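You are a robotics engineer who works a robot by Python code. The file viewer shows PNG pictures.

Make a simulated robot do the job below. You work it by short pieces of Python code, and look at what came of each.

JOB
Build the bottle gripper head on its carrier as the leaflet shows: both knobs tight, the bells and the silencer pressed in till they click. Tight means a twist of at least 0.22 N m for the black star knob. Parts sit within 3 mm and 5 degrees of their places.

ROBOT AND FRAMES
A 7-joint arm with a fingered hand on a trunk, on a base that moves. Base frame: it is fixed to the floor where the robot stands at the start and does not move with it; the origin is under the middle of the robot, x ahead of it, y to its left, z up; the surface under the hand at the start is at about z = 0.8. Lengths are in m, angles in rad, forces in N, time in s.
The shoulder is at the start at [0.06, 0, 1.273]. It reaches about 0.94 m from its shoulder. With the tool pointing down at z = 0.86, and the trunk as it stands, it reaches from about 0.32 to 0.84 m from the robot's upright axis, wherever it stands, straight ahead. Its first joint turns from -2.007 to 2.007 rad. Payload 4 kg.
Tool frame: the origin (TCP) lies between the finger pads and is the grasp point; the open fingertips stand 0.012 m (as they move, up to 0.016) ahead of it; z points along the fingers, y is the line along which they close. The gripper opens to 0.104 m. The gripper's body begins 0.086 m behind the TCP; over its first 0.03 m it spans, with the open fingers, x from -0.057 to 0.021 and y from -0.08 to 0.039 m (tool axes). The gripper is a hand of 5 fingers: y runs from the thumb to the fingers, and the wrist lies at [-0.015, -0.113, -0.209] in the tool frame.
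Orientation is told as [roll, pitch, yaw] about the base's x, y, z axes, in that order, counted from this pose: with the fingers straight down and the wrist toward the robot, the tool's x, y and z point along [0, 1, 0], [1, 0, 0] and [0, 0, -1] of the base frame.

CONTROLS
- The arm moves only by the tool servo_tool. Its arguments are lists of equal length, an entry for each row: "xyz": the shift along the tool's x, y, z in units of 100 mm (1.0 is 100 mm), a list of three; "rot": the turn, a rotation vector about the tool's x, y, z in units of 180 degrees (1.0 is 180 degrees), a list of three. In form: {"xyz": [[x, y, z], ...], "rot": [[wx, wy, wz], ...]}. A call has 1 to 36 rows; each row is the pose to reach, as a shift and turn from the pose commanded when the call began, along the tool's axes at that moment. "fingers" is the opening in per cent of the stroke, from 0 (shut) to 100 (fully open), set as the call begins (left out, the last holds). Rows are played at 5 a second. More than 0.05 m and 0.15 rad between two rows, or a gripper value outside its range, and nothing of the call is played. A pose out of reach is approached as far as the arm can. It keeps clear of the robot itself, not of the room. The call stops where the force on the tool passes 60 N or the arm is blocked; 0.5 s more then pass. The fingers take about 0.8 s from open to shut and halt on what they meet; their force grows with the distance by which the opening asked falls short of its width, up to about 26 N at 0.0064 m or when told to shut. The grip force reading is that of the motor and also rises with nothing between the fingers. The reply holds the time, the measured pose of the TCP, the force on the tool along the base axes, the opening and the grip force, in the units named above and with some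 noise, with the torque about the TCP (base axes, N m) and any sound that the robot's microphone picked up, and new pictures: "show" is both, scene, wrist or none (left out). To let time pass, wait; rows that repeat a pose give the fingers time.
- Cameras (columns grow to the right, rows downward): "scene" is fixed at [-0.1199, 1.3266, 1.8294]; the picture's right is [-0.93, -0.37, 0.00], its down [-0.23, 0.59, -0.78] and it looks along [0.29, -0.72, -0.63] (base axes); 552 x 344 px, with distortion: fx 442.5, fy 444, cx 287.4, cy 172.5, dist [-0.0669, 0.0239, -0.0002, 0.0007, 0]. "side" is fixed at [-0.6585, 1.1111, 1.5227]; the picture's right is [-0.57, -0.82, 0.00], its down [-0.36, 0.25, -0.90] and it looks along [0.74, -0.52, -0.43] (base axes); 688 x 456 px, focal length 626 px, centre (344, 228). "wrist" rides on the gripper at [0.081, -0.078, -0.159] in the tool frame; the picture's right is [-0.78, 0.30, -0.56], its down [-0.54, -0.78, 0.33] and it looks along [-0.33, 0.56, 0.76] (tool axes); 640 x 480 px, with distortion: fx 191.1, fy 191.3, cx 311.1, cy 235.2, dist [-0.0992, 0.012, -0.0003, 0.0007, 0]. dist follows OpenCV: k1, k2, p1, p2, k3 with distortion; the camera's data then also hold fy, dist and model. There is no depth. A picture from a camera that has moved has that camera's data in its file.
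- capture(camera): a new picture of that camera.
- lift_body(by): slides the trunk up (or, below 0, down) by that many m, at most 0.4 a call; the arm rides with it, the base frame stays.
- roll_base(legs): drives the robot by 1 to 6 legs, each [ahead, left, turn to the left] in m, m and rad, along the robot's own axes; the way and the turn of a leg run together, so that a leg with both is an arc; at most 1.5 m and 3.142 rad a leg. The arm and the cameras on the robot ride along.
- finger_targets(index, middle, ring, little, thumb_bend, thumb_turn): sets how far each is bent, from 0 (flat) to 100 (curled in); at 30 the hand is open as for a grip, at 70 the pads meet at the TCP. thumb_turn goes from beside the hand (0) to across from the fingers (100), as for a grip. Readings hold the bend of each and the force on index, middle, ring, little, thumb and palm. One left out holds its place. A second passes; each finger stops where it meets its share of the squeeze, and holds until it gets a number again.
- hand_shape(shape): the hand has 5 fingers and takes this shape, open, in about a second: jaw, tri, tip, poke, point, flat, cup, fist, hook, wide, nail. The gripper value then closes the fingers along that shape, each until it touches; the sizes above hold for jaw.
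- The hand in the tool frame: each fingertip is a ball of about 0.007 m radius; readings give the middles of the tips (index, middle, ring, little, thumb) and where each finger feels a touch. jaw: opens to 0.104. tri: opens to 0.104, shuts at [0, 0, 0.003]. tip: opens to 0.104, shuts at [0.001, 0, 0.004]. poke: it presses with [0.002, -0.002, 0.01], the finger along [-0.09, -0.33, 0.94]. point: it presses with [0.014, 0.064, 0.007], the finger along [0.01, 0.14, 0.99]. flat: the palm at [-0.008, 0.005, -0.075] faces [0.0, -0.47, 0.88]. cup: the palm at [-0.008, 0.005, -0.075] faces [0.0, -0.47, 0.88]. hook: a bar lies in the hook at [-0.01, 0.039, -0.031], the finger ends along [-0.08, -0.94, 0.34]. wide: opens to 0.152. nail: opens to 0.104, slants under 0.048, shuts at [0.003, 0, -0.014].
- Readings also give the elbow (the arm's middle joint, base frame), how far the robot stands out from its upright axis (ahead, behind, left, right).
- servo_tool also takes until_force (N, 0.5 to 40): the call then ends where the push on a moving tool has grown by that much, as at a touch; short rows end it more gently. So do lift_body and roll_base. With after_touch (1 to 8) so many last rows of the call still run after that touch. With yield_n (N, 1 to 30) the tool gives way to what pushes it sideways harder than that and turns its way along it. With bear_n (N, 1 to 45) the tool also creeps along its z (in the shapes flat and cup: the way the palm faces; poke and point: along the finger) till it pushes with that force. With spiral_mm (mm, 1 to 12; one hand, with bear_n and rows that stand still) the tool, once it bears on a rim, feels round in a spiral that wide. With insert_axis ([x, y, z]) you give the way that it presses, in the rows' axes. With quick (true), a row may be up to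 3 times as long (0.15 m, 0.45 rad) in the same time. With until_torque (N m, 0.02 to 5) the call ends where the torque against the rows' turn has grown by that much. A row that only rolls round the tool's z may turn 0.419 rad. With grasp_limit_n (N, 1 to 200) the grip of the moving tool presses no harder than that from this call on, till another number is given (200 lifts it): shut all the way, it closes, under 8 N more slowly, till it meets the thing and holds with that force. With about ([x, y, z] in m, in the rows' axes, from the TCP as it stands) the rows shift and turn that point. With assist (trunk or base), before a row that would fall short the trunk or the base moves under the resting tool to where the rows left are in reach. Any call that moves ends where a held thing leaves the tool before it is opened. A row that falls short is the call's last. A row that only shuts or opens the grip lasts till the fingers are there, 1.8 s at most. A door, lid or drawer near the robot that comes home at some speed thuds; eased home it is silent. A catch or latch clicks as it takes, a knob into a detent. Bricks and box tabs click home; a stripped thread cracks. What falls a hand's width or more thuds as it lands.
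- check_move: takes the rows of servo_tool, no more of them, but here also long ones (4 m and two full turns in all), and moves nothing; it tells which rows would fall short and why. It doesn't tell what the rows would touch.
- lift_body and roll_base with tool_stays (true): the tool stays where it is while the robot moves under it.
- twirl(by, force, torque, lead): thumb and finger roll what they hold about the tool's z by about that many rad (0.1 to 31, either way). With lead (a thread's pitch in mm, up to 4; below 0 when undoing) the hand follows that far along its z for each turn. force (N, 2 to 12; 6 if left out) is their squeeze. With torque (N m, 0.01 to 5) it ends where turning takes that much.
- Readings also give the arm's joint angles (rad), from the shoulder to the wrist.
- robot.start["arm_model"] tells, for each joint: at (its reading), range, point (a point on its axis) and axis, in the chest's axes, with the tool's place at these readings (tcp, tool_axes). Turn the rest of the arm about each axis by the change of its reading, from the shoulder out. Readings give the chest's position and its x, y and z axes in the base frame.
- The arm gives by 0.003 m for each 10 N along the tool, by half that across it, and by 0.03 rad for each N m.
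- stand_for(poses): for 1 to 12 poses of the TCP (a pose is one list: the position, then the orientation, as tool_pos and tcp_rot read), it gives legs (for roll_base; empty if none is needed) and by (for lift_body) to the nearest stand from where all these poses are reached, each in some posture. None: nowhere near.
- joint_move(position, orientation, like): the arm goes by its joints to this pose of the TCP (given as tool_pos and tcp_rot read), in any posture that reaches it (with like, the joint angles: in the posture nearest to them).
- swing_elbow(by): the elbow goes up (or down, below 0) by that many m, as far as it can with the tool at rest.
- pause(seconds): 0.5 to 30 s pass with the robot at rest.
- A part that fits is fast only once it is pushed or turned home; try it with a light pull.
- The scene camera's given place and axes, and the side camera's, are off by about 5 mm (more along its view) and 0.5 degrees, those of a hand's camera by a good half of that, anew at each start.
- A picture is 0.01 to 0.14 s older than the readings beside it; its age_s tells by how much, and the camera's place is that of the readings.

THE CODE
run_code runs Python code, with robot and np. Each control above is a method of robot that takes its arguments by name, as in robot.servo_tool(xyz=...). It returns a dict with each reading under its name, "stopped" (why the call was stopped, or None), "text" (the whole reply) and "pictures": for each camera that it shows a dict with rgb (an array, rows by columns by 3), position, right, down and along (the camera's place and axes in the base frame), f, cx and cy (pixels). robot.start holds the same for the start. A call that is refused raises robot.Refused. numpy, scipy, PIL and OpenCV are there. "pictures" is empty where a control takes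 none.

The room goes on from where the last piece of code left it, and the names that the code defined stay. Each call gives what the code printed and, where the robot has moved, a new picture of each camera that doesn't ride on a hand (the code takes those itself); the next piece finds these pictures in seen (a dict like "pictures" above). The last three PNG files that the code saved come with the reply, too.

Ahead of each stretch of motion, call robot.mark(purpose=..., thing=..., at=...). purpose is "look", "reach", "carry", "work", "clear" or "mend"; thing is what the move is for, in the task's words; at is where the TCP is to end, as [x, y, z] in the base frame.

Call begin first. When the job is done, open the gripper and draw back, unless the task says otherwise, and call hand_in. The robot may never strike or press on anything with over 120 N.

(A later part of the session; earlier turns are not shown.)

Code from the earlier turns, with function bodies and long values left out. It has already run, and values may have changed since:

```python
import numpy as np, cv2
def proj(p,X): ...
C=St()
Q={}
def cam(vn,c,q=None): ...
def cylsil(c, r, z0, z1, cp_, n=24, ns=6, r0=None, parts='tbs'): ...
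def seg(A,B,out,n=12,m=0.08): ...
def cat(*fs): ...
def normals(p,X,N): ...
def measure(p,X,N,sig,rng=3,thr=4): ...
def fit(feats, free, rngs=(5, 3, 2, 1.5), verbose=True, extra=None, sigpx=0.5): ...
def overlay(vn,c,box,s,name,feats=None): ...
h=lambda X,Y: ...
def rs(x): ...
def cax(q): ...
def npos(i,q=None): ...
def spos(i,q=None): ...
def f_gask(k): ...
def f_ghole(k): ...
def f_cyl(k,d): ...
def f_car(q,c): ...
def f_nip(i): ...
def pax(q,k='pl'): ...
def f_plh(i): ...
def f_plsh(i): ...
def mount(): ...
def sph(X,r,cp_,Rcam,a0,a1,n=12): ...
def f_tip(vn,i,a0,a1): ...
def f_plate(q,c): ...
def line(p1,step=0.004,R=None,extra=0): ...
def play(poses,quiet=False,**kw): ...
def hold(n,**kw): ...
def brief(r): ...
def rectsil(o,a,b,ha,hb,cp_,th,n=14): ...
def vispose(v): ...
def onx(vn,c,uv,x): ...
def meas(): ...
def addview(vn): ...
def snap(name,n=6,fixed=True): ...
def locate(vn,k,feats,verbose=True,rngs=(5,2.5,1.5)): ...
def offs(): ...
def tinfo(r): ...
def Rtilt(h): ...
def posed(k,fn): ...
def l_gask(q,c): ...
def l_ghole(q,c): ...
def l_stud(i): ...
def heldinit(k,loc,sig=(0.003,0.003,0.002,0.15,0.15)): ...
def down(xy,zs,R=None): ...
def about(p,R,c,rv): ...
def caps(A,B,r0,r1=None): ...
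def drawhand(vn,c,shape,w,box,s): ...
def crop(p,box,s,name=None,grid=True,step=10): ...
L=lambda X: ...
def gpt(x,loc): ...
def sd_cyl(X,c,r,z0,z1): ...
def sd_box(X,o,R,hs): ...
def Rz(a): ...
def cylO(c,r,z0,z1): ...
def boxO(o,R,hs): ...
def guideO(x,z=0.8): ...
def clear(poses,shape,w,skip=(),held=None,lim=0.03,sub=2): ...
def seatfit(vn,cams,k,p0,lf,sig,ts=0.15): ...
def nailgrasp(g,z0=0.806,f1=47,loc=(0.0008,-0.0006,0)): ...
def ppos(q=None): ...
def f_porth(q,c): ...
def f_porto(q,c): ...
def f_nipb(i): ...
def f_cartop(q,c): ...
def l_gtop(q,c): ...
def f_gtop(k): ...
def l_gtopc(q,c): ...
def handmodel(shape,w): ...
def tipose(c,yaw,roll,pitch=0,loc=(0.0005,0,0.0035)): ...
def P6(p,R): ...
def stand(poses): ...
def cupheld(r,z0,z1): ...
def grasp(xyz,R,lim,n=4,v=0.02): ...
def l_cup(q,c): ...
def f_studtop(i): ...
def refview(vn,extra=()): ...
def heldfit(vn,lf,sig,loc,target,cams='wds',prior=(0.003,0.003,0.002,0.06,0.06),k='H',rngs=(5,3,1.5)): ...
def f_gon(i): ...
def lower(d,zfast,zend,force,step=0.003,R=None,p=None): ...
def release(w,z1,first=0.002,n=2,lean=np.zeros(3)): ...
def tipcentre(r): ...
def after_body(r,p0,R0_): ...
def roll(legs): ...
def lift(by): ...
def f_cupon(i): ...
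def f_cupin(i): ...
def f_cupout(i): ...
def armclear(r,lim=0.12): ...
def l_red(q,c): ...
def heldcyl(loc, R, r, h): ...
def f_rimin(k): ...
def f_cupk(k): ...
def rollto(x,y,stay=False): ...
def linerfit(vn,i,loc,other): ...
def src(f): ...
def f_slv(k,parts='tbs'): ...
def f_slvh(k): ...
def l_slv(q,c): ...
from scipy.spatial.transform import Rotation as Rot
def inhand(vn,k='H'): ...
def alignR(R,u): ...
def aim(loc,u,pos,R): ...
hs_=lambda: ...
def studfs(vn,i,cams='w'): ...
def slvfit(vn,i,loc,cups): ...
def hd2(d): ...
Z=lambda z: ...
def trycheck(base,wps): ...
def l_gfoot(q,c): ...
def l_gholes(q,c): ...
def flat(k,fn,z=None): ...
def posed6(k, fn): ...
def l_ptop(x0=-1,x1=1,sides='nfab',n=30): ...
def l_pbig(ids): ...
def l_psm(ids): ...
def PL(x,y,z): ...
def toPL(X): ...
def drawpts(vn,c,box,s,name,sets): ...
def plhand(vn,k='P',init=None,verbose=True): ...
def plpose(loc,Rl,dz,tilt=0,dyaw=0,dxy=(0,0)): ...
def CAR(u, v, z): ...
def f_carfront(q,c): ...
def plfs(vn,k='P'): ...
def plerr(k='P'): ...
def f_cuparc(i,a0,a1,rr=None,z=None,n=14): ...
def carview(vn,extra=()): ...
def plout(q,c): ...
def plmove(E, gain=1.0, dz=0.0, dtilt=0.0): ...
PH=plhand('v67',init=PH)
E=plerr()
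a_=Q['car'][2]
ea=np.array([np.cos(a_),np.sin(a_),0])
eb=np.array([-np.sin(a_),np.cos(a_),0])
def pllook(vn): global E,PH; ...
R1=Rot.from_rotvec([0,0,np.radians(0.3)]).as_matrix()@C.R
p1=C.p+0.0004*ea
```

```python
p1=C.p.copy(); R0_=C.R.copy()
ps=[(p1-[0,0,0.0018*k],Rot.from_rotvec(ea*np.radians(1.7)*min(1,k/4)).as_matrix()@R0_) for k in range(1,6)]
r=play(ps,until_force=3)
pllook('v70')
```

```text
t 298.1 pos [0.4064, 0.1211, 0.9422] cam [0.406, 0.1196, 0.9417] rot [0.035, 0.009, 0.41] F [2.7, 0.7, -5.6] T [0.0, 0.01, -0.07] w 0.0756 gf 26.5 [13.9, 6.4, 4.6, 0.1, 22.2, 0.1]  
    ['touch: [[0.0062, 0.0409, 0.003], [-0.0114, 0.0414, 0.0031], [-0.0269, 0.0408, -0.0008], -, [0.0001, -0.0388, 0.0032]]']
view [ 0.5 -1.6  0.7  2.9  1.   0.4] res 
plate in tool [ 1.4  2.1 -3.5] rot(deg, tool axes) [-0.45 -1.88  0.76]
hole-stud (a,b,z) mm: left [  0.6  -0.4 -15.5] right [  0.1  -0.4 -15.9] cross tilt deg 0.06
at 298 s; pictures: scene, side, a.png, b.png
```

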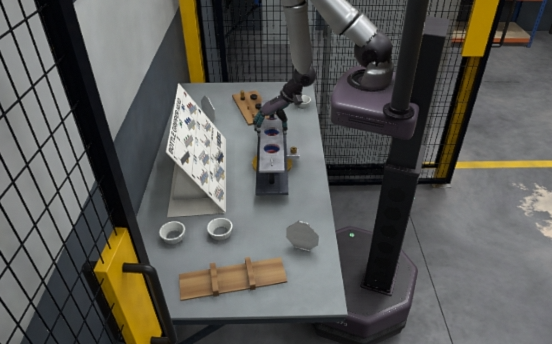

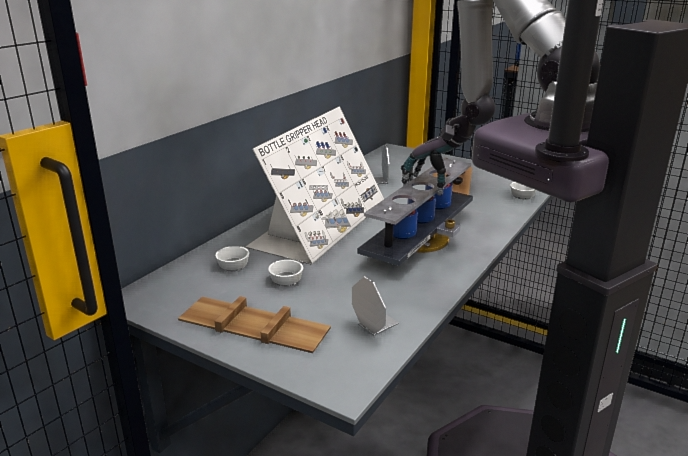

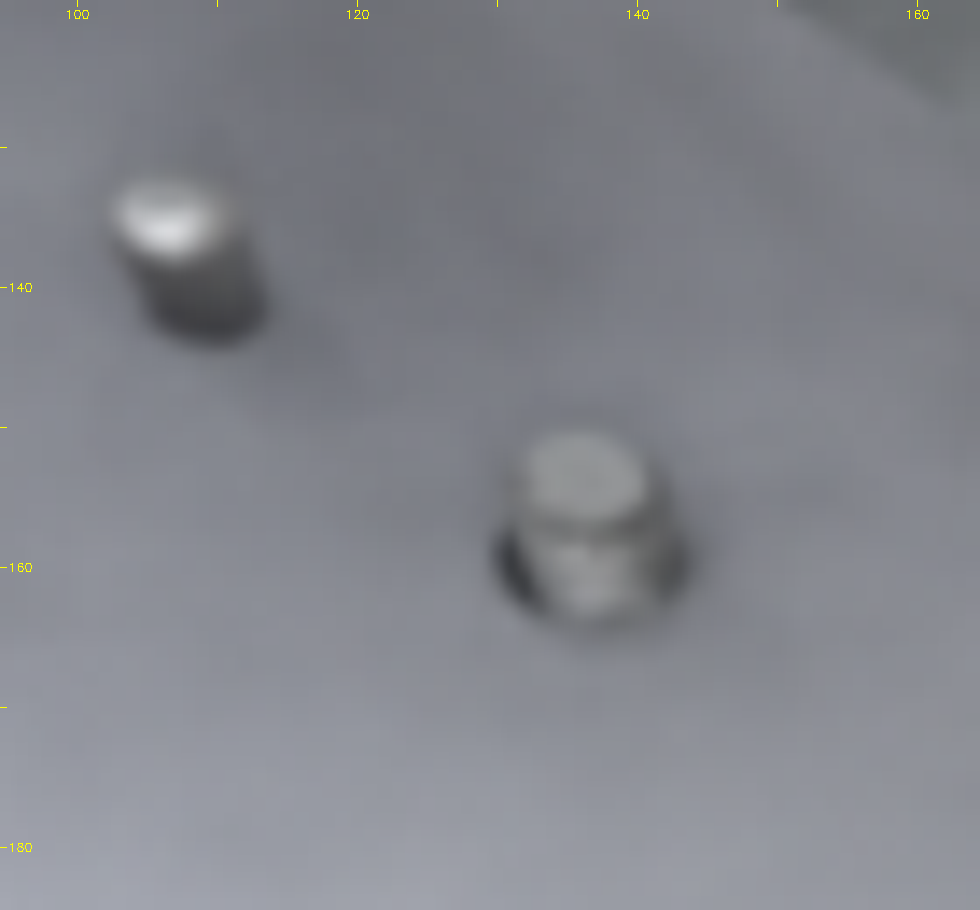

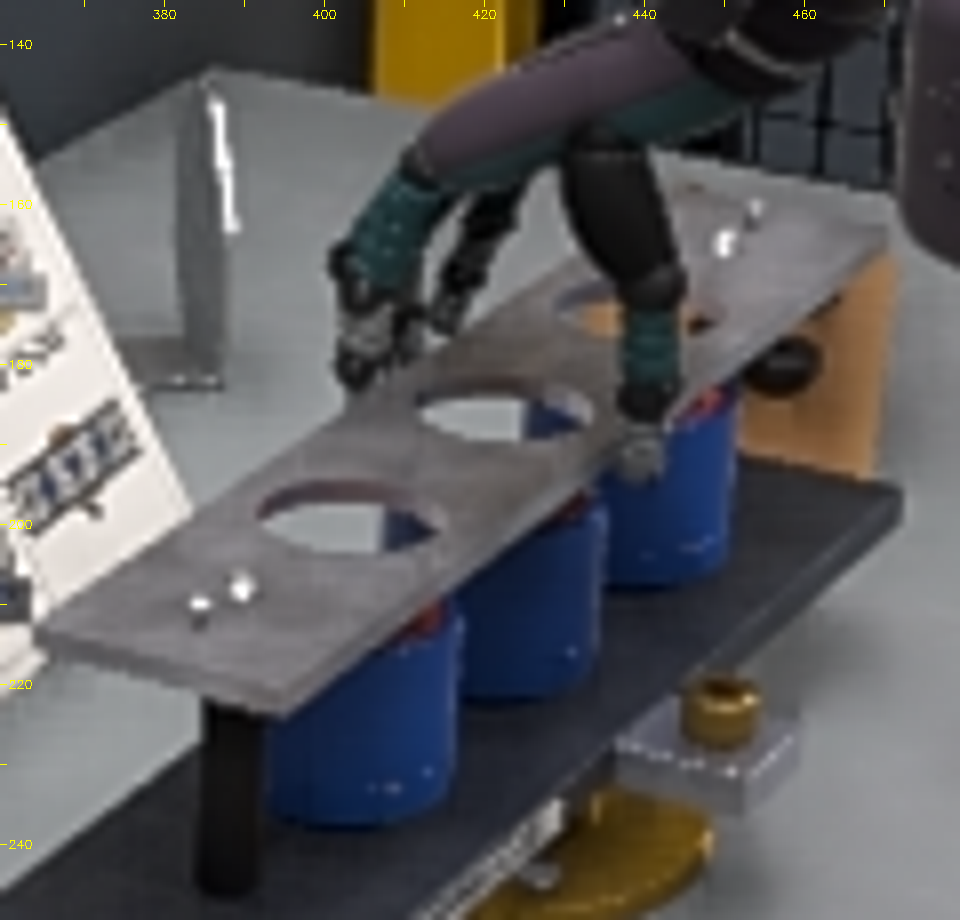

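```python
p1=C.p+0.0005*ea
ps=[(p1-[0,0,z],C.R) for z in (0.004,0.008,0.012,0.016,0.0185,0.0205,0.0225,0.0245,0.0265)]
r=play(ps,until_force=8)
pllook('v71')
print('plate top z',Q['P'][2])
```

```text
t 299.5 pos [0.4067, 0.1196, 0.9341] cam [0.4067, 0.1197, 0.9345] rot [0.034, 0.008, 0.413] F [0.4, 0.6, -5.0] T [-0.04, -0.02, 0.01] w 0.0744 gf 25.7 [12.9, 6.7, 4.4, 0.9, 23.5, 0.0] STOP: stopped in row 4: the force on the tool changed by as much as was asked; the commanded pose now lies on the row's line, as far along as the tool got
    ['touch: [[0.0062, 0.0403, 0.0023], [-0.0119, 0.0409, 0.0021], [-0.0269, 0.0404, 0.0], [-0.0428, 0.0409, -0.0063], [-0.0001, -0.0387, 0.0024]]']
view [-0.  -1.4  0.6  2.2  0.5  0.9] res 
plate in tool [ 1.5  1.9 -4. ] rot(deg, tool axes) [-0.8  -2.08  0.81]
hole-stud (a,b,z) mm: left [  0.5  -0.2 -23.3] right [  0.2  -0.2 -22.4] cross tilt deg 0.39
plate top z 0.9386550025645146
at 300 s; pictures: scene, side, a.png, b.png
```

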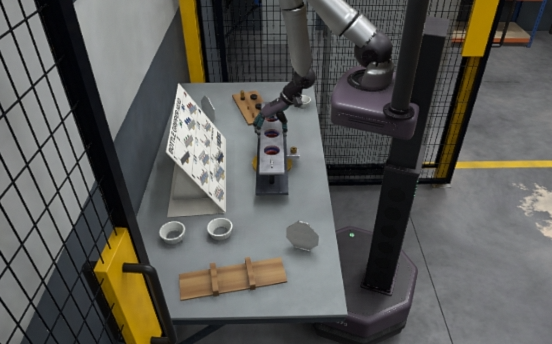

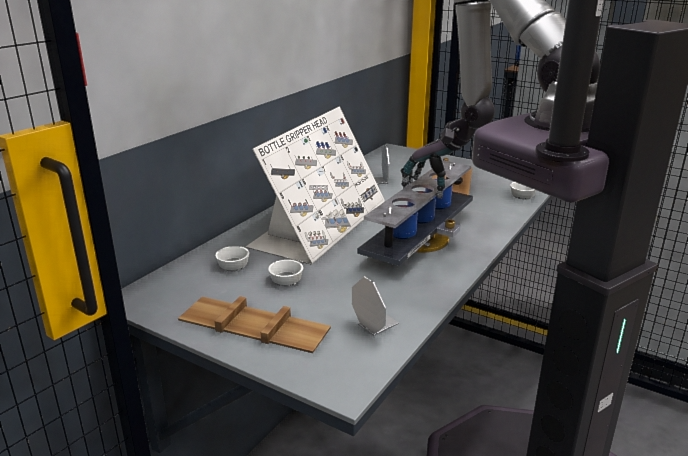

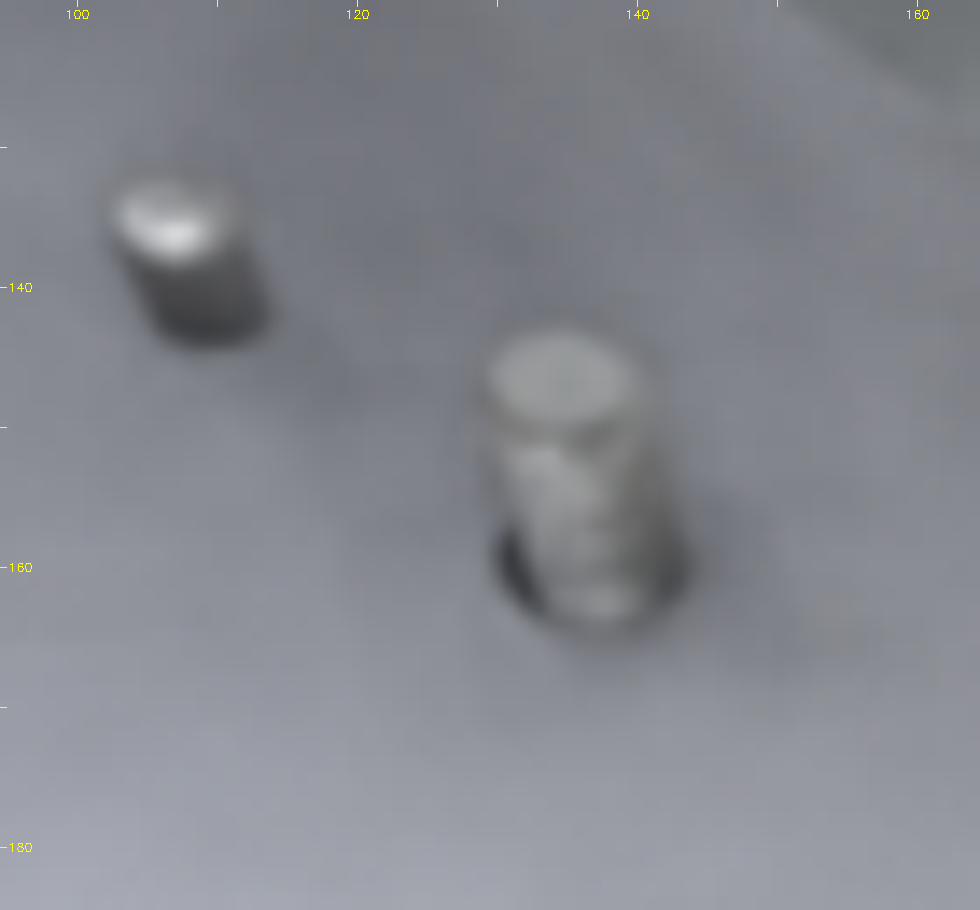

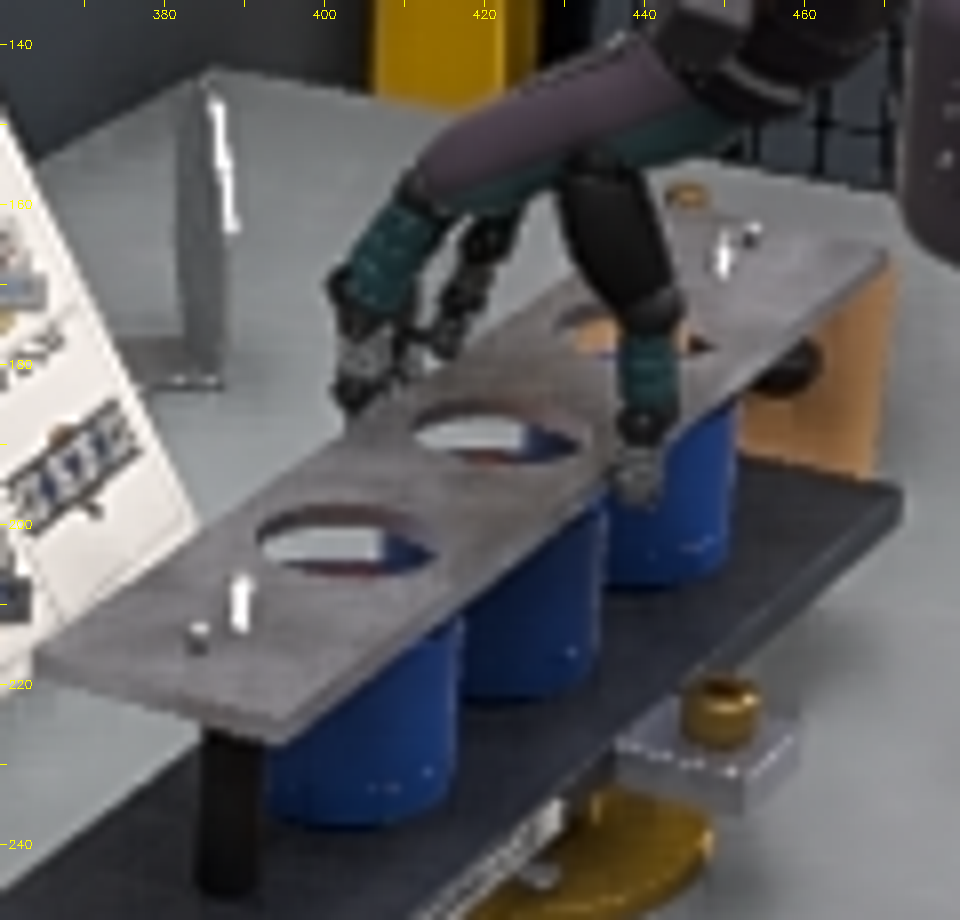

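```python
p1=C.p.copy()
ps=[(p1-[0,0,z],C.R) for z in (0.002,0.004,0.006,0.008,0.010,0.012,0.0135,0.015,0.0165,0.018)]
r=play(ps,until_force=9)
pllook('v72')
print('plate top z',Q['P'][2])
```

```text
t 300.7 pos [0.4088, 0.1195, 0.9323] cam [0.4085, 0.1194, 0.9334] rot [0.034, 0.008, 0.413] F [-0.7, 1.5, -6.1] T [-0.02, 0.01, 0.01] w 0.0759 gf 26.0 [12.7, 6.2, 4.6, 0.5, 22.0, 0.0] STOP: stopped in row 4: the force on the tool changed by as much as was asked; the commanded pose now lies on the row's line, as far along as the tool got
    ['touch: [[0.0067, 0.0422, 0.0022], [-0.0105, 0.0416, 0.0018], [-0.0278, 0.0401, 0.0], [-0.0419, 0.0399, -0.0073], [-0.0004, -0.0388, 0.0031]]']
view [-0.2 -0.7  0.5  1.3  0.4 -0.3] res 
plate in tool [ 1.7  1.4 -4.1] rot(deg, tool axes) [-1.34 -2.95  0.99]
hole-stud (a,b,z) mm: left [  1.4  -1.4 -26.9] right [ -0.   -1.4 -21.5] cross tilt deg 0.82
plate top z 0.9373043290216182
at 301 s; pictures: scene, side, a.png, b.png
```

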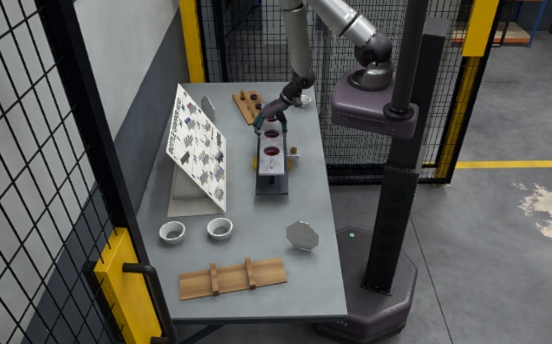

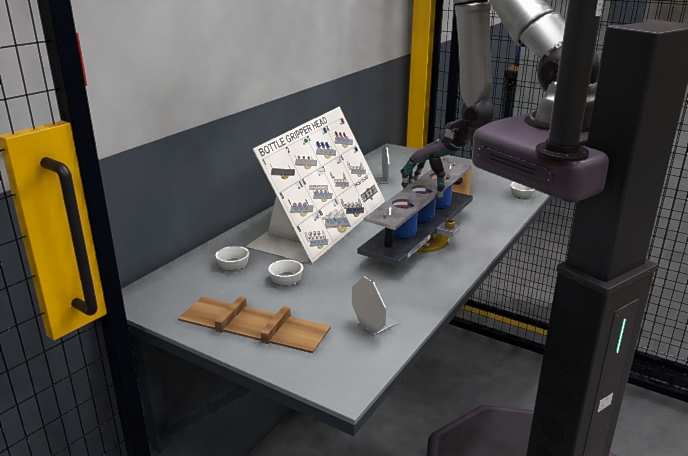

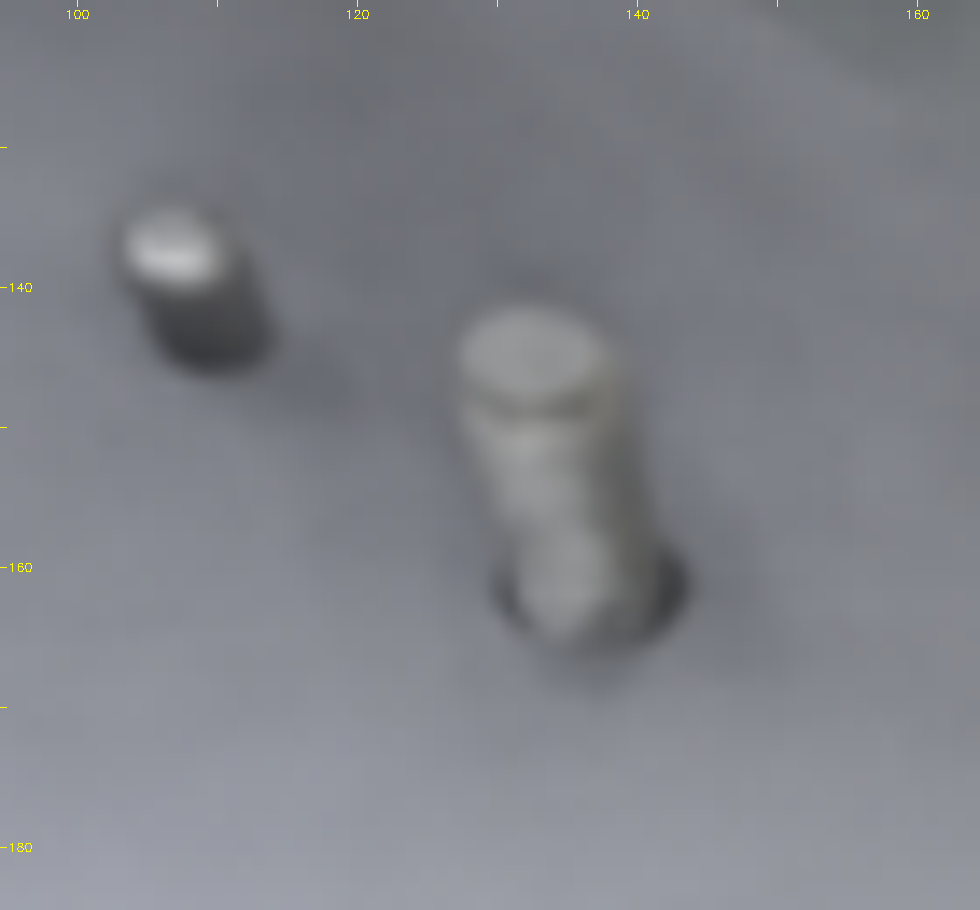

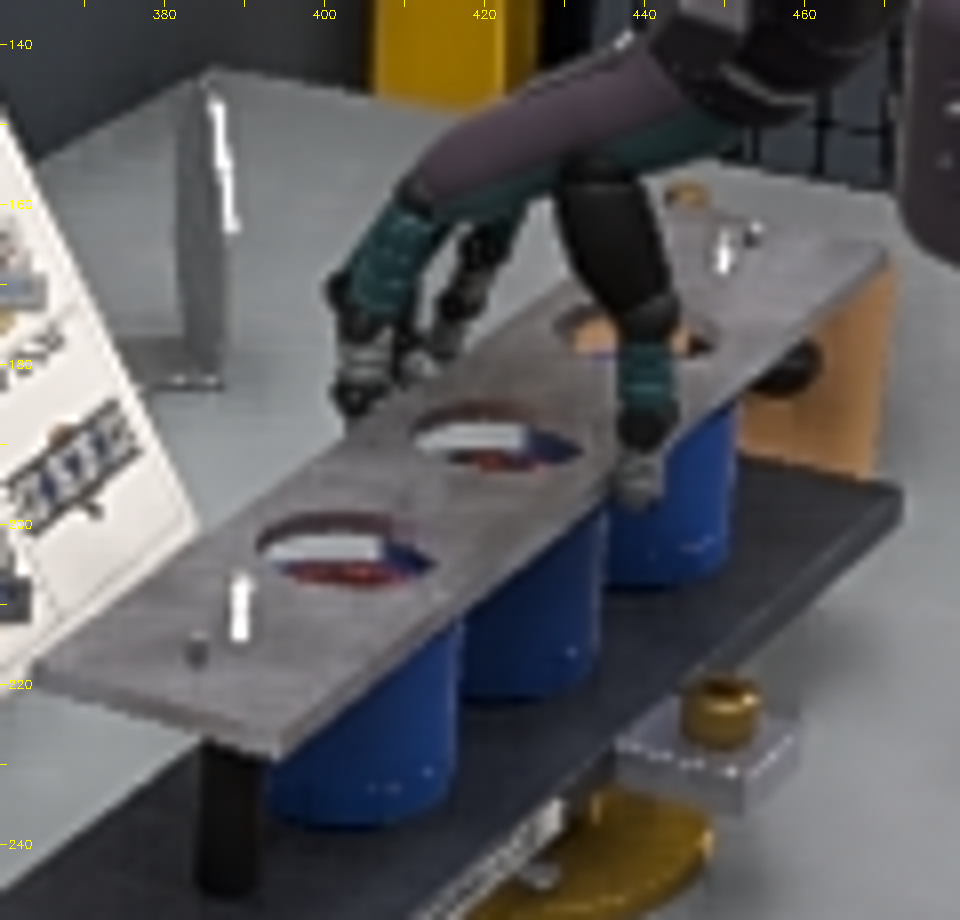

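```python
p1=C.p+0.0002*eb; R0_=C.R.copy()
sw=[0.0005,0.001,0.0013,0.0007,0,-0.0007,-0.0012,-0.0005,0]
ps=[]
for k,s in enumerate(sw):
    ang=np.radians(0.17)*(k+1)
    ps.append((p1+s*ea-[0,0,0.17*ang],Rot.from_rotvec([0,0,s/0.17]).as_matrix()@Rot.from_rotvec(ea*ang).as_matrix()@R0_))
r=play(ps[:4],until_force=9)
pllook('v73')
```

```text
t 301.9 pos [0.4089, 0.12, 0.9322] cam [0.4096, 0.1197, 0.9317] rot [0.042, 0.009, 0.421] F [0.2, 0.0, -6.4] T [-0.02, -0.01, -0.03] w 0.0759 gf 26.0 [13.0, 5.8, 4.3, 0.7, 23.1, 0.1]  
    ['touch: [[0.0067, 0.0415, 0.0025], [-0.0106, 0.0406, 0.0016], [-0.0267, 0.0396, 0.0004], [-0.0428, 0.0396, -0.0084], [0.0004, -0.0389, 0.0028]]']
view [-0.2 -1.  -1.2  0.8 -0.4 -0.4] res 
plate in tool [ 1.7  1.3 -3.8] rot(deg, tool axes) [-1.14 -3.2   1.18]
hole-stud (a,b,z) mm: left [  0.7  -0.7 -26.9] right [  1.   -0.7 -22.7] cross tilt deg 0.66
at 302 s; pictures: scene, side, a.png, b.png
```

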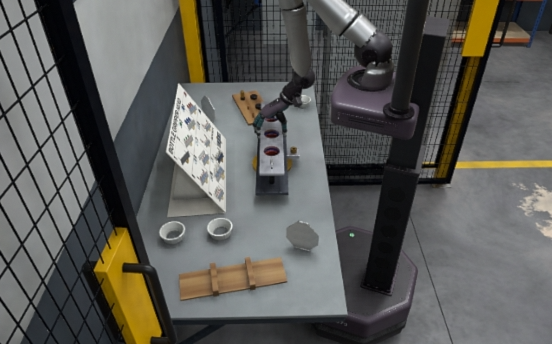

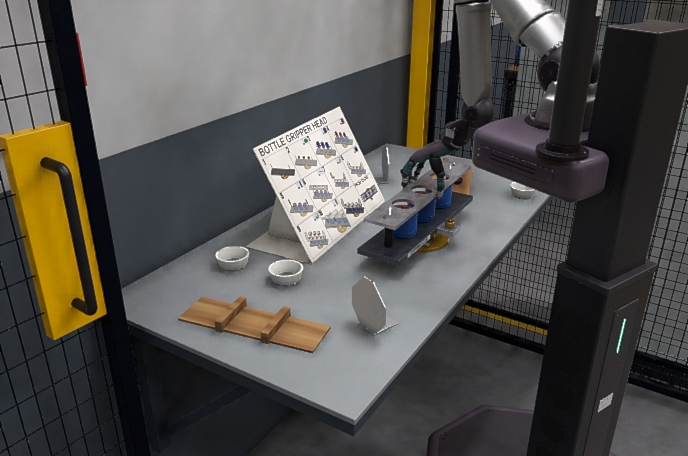

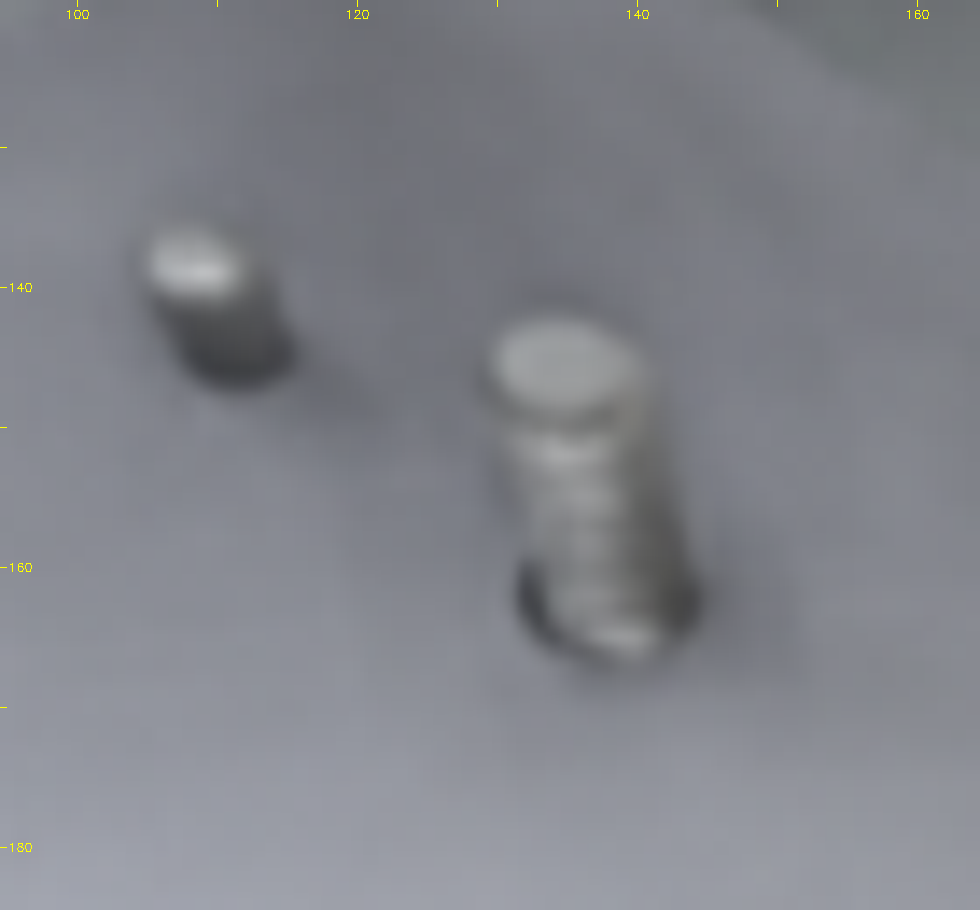

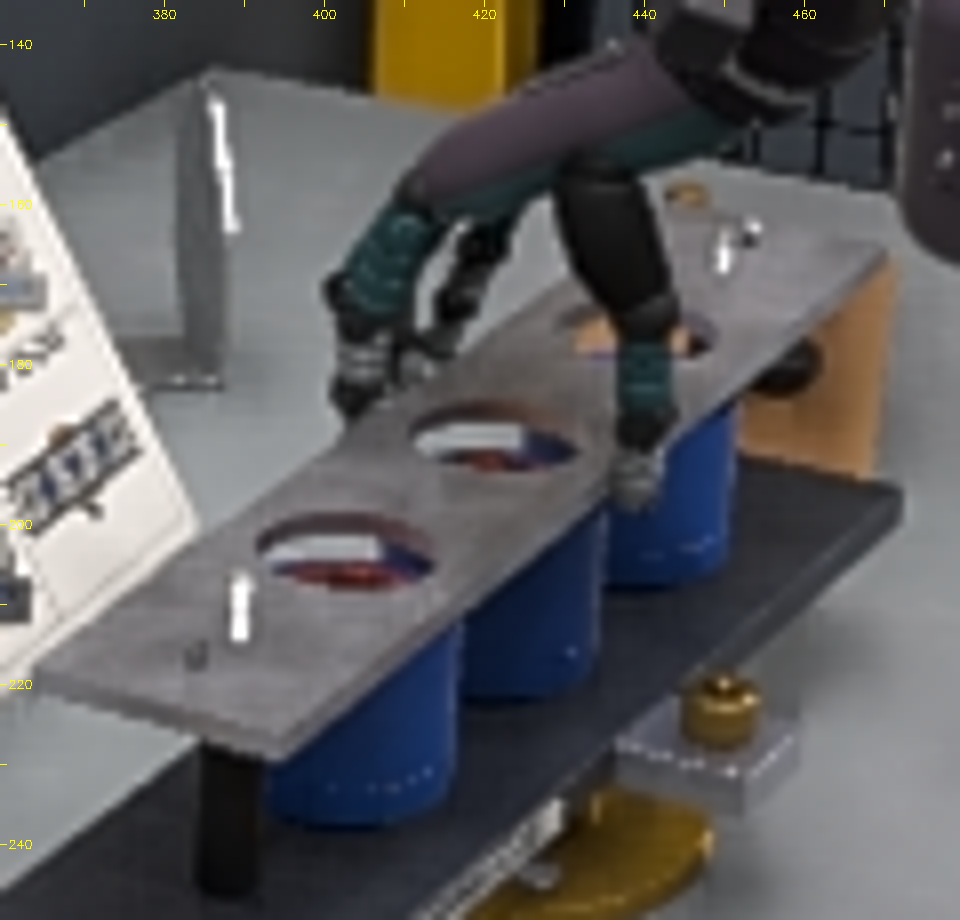

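```python
def cylpts(c,r,z): 
    t=np.linspace(0,2*np.pi,24,endpoint=False); return np.c_[c[0]+r*np.cos(t),c[1]+r*np.sin(t),np.full(24,z)]
sets=lambda i:[(cylpts(spos(i),0.0093,0.917),(255,255,0)),(cylpts(spos(i),0.0093,0.8535),(0,255,255)),(cylpts(spos(i),0.004,0.9535),(255,0,255)),(cylpts(spos(i),0.004,0.9315),(0,255,0))]
drawpts('v60','d',(430,150,470,205),16,'a.png',sets(2))
drawpts('v66','w',(345,300,400,345),16,'b.png',sets(2))
p=cam('v57','w'); uv=proj(p,np.array([np.r_[spos(2)[:2],0.92]]))[0]; print(uv)
for vn in ('v56','v57','v58','v59','v60','v61'):
    print(vn,proj(cam(vn,'w'),np.array([np.r_[spos(2)[:2],0.92]]))[0])
drawpts('v60','s',(255,90,290,135),18,'c.png',sets(2))
```

```text
[ 7.67008976e+13 -3.21515242e+13]
v56 [-54414.40296384  23469.52129096]
v57 [ 7.67008976e+13 -3.21515242e+13]
v58 [409.09022974 385.6912995 ]
v59 [469.10306787 397.93132709]
v60 [ 698.03293983 -164.1616193 ]
v61 [486.40672078  33.6632481 ]
at 302 s; pictures: a.png, b.png, c.png
```

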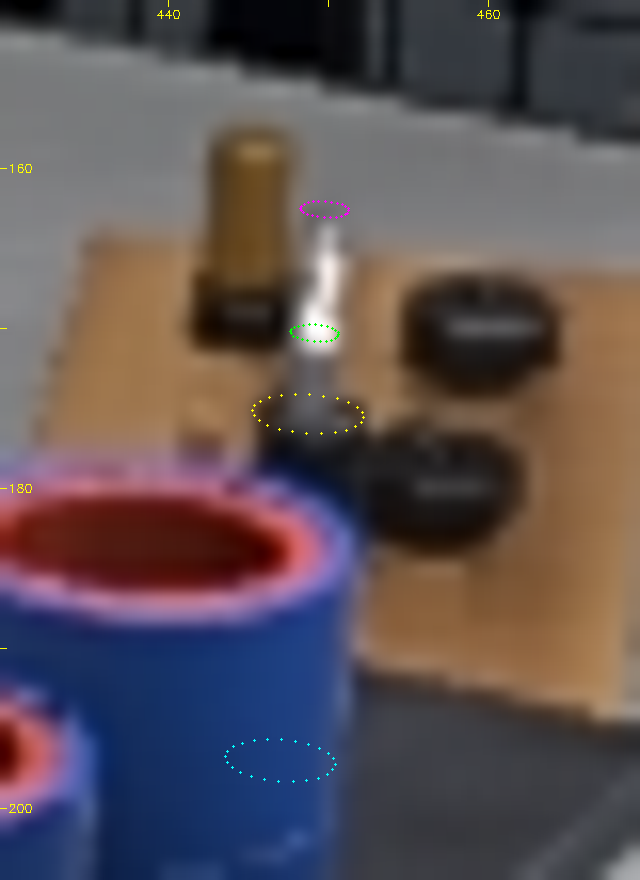

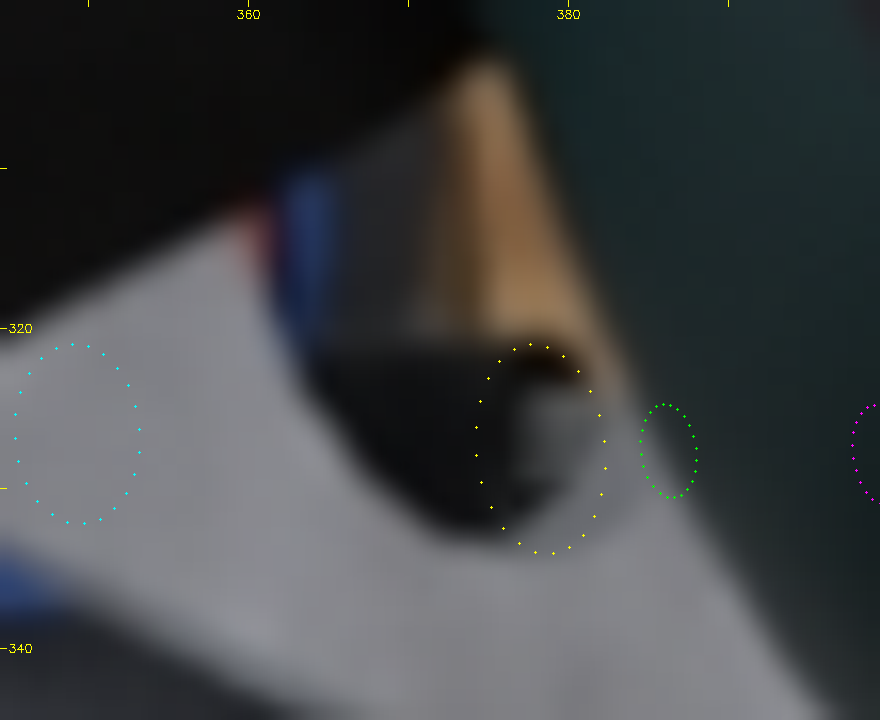

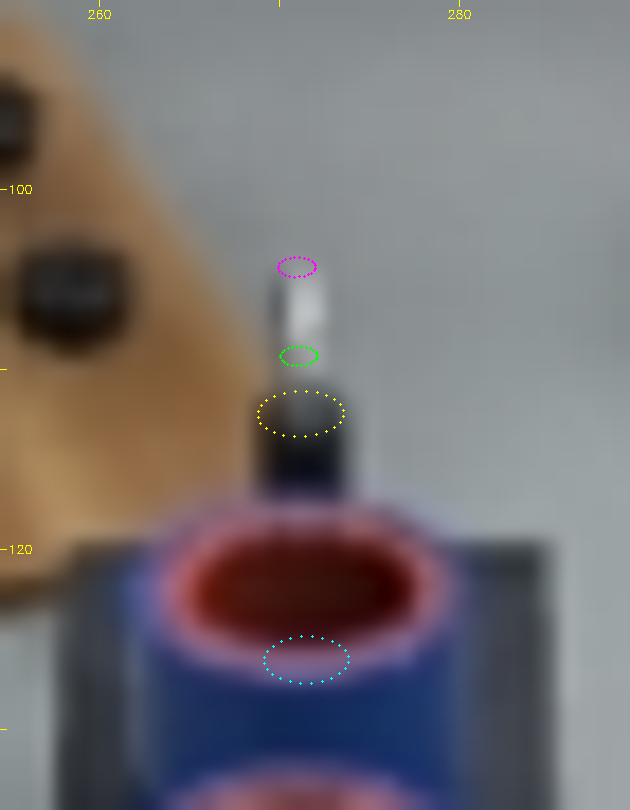

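```python
p1=C.p.copy(); R0_=C.R.copy()
ps=[]
for k,s in enumerate([-0.0004,-0.0008,-0.0012,-0.0016,-0.002]):
    ps.append((p1+s*0.8*ea-[0,0,0.0004*(k+1)],Rot.from_rotvec([0,0,s/0.17*1.2]).as_matrix()@R0_))
r=play(ps,until_force=9)
pllook('v74')
```

```text
t 303.2 pos [0.4075, 0.1207, 0.9305] cam [0.4061, 0.1192, 0.9323] rot [0.048, 0.009, 0.407] F [3.0, 0.3, -5.9] T [-0.04, 0.01, 0.11] w 0.0758 gf 26.3 [13.9, 6.2, 5.2, 0.9, 21.6, 0.0]  
    ['touch: [[0.006, 0.0412, 0.0026], [-0.0105, 0.0412, 0.0012], [-0.0274, 0.0414, 0.0002], [-0.044, 0.0396, -0.0085], [0.0005, -0.0395, 0.0028]]']
view [-0.1 -2.   1.1  3.7 -0.   0.5] res 
plate in tool [ 1.6  1.5 -3.8] rot(deg, tool axes) [-1.51 -3.7   0.59]
hole-stud (a,b,z) mm: left [  0.7  -0.2 -28.2] right [ -0.2  -0.1 -22.6] cross tilt deg 1.08
at 303 s; pictures: scene, side, a.png, b.png
```

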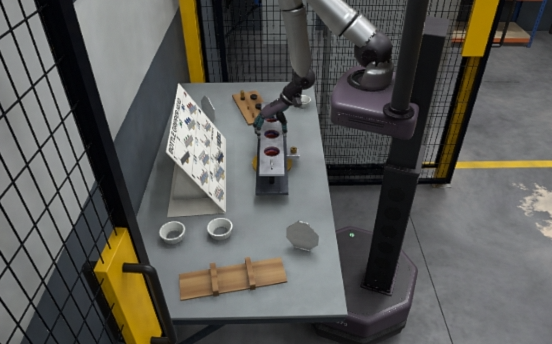

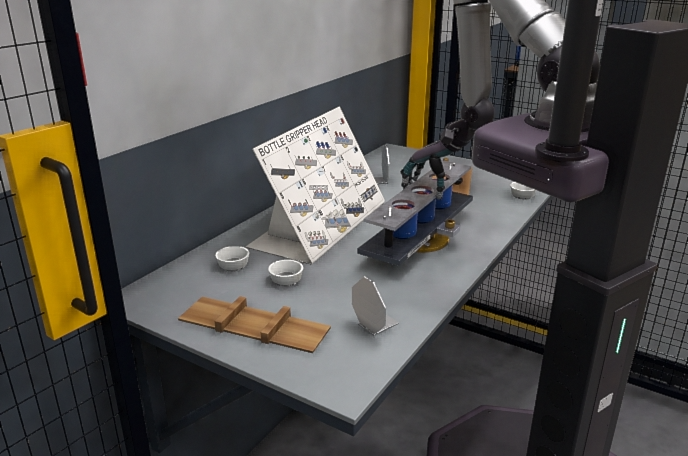

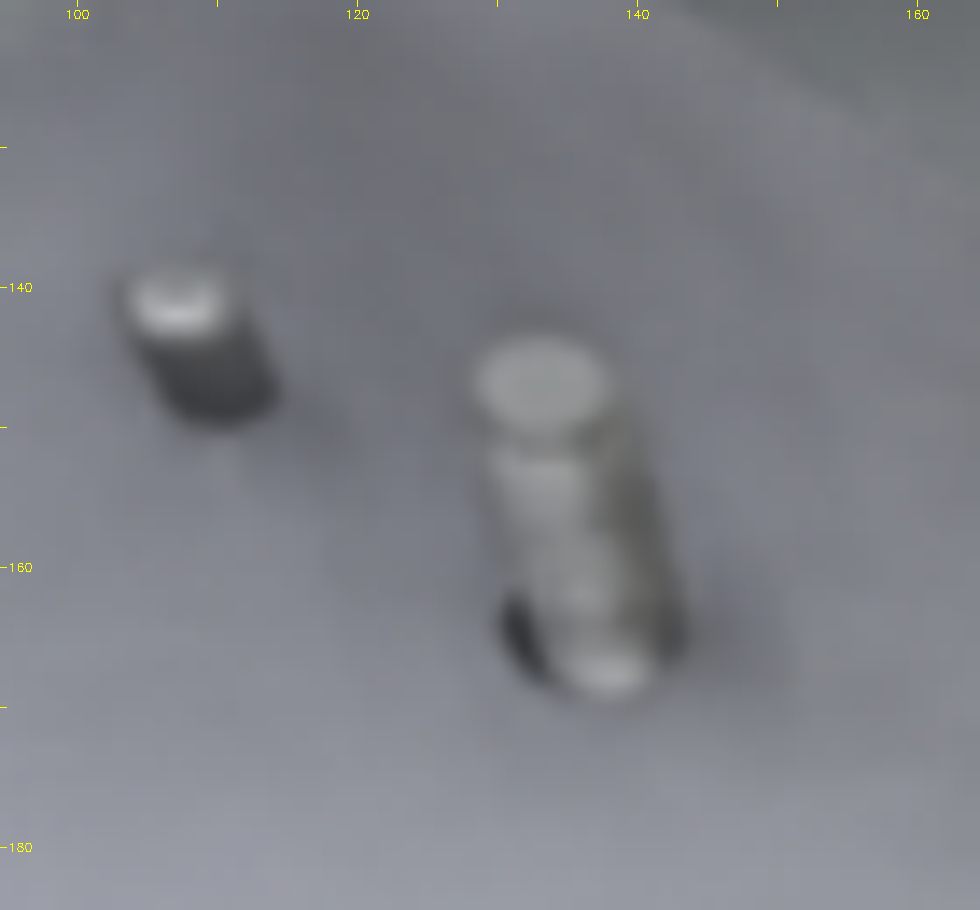

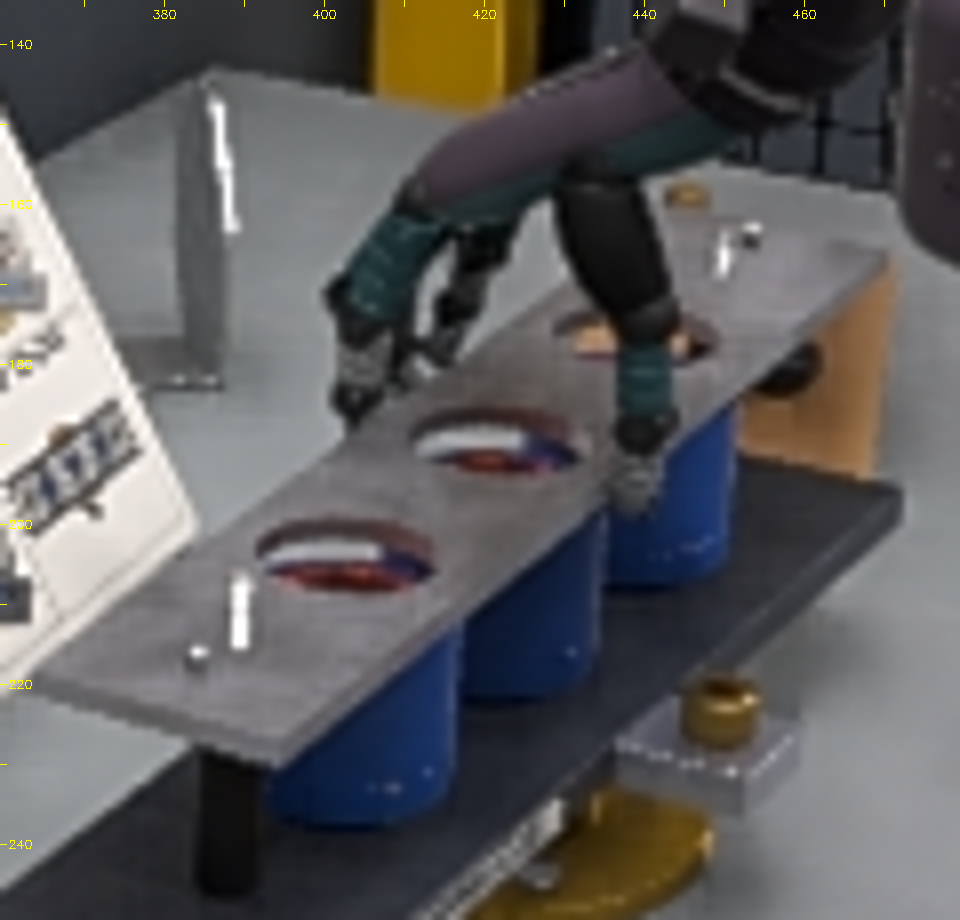

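```python
p1=C.p.copy(); R0_=C.R.copy()
Ru=Rot.from_rotvec(-ea*np.radians(2.4)).as_matrix()@R0_
ps=[(p1-[0,0,0.003],Rot.from_rotvec(-ea*np.radians(1.2)).as_matrix()@R0_),(p1-[0,0,0.006]-0.0003*eb,Ru)]
for k in range(1,9):
    s=0.0003*k
    ps.append((p1+s*ea-0.0005*eb-[0,0,0.0065],Rot.from_rotvec([0,0,np.radians(0.07)*k]).as_matrix()@Ru))
r=play(ps)
pllook('v75')
```

```text
t 305.7 pos [0.4072, 0.1203, 0.9247] cam [0.4083, 0.1203, 0.9249] rot [0.005, 0.005, 0.417] F [-0.8, -1.1, -6.8] T [0.01, 0.01, 0.13] w 0.0757 gf 25.5 [13.1, 5.9, 4.1, 1.0, 23.6, 0.0]  
    ['touch: [[0.0073, 0.0411, 0.0022], [-0.0106, 0.0409, 0.0004], [-0.027, 0.0406, 0.0], [-0.0418, 0.04, -0.0076], [0.0007, -0.0389, 0.0018]]']
view [-0.3 -1.3  0.2  1.6  0.1  0.7] res 
plate in tool [ 1.8  1.5 -4. ] rot(deg, tool axes) [-2.01 -1.32  1.24]
hole-stud (a,b,z) mm: left [  2.2   0.2 -35.3] right [  0.4   0.3 -29.7] cross tilt deg 1.81
at 306 s; pictures: scene, side, a.png, b.png
```

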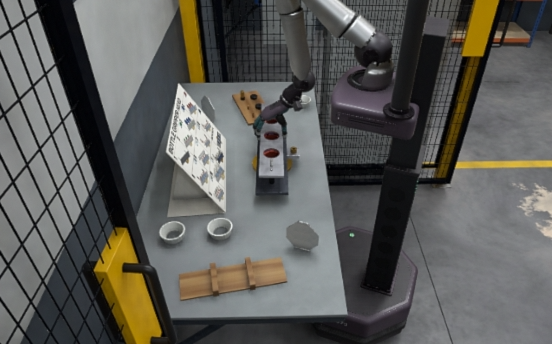

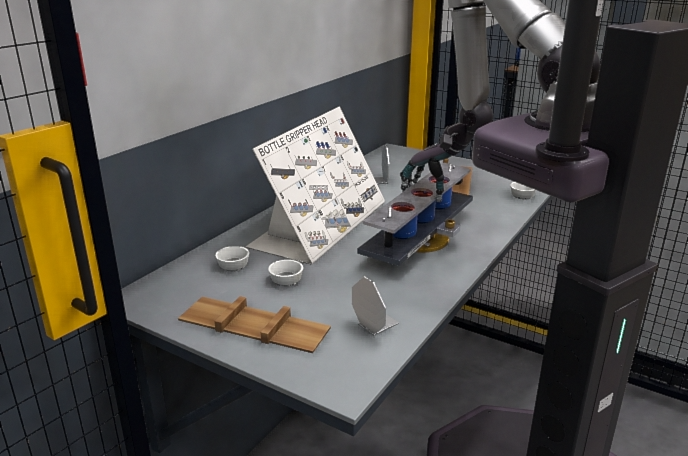

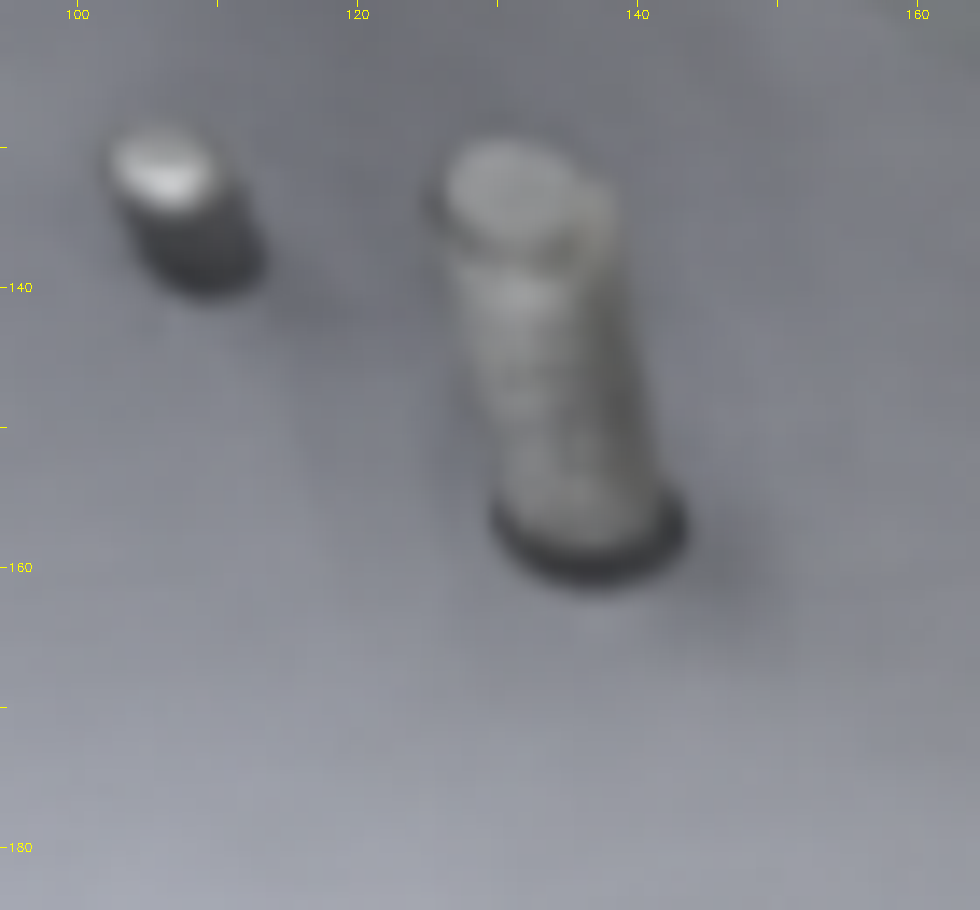

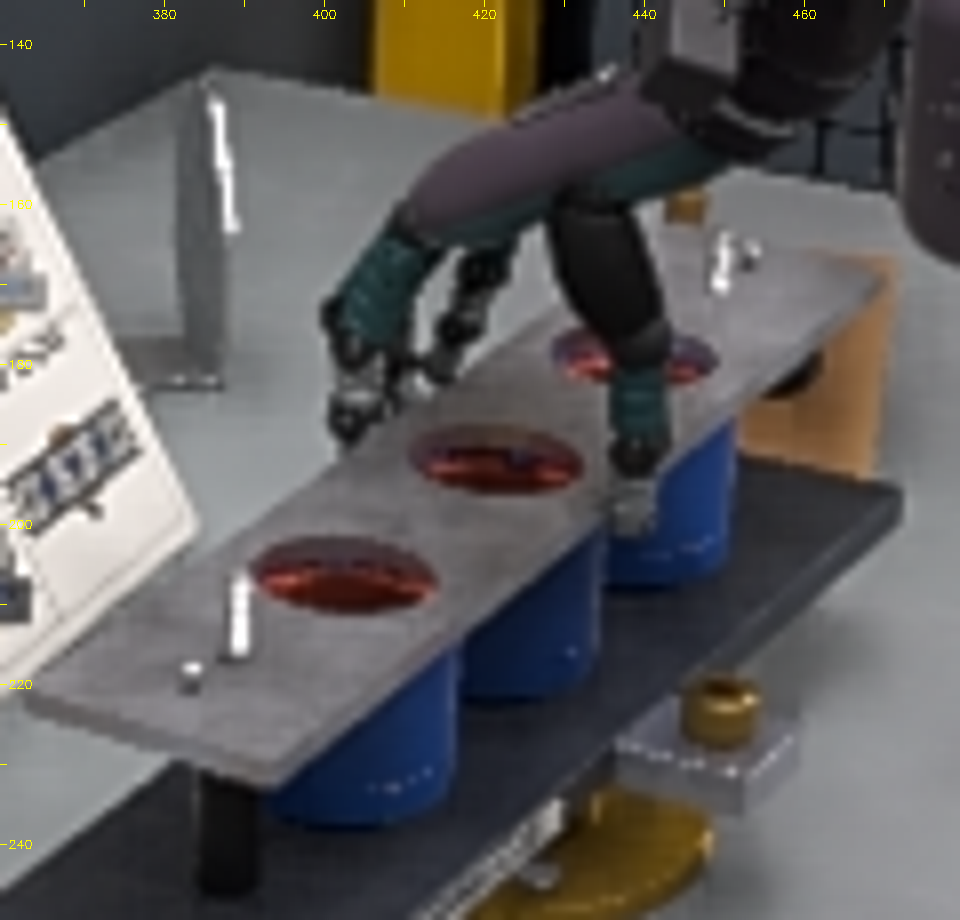

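```python
p1=C.p-0.0003*ea-0.0003*eb
R1=Rot.from_rotvec(ea*np.radians(0.5)).as_matrix()@C.R
ps=[(p1-[0,0,z],R1) for z in (0.0015,0.003,0.0045,0.006,0.0075,0.009)]
r=play(ps,until_force=9)
pllook('v76'); print('plate top z',Q['P'][2])
```

```text
t 307.4 pos [0.4085, 0.1206, 0.9219] cam [0.4093, 0.1202, 0.9222] rot [0.014, 0.009, 0.41] F [1.3, 2.2, -3.4] T [-0.07, 0.07, 0.11] w 0.0739 gf 26.3 [14.3, 7.3, 4.7, 0.6, 23.9, 0.1] STOP: stopped in row 6: the force on the tool changed by as much as was asked; the commanded pose now lies on the row's line, as far along as the tool got
    ['touch: [[0.0057, 0.0412, 0.0013], [-0.0113, 0.0394, 0.0004], [-0.0279, 0.0399, 0.0002], [-0.0422, 0.0396, -0.0077], [0.0001, -0.0393, 0.002]]']
view [-0.5 -0.4  0.   0.9 -0.7 -0.6] res 
plate in tool [ 1.5  1.1 -4.9] rot(deg, tool axes) [-1.82 -0.99  0.78]
hole-stud (a,b,z) mm: left [  1.3  -0.6 -35. ] right [  0.4  -0.6 -34.1] cross tilt deg 1.21
plate top z 0.9269533133290042
at 307 s; pictures: scene, side, a.png, b.png
```

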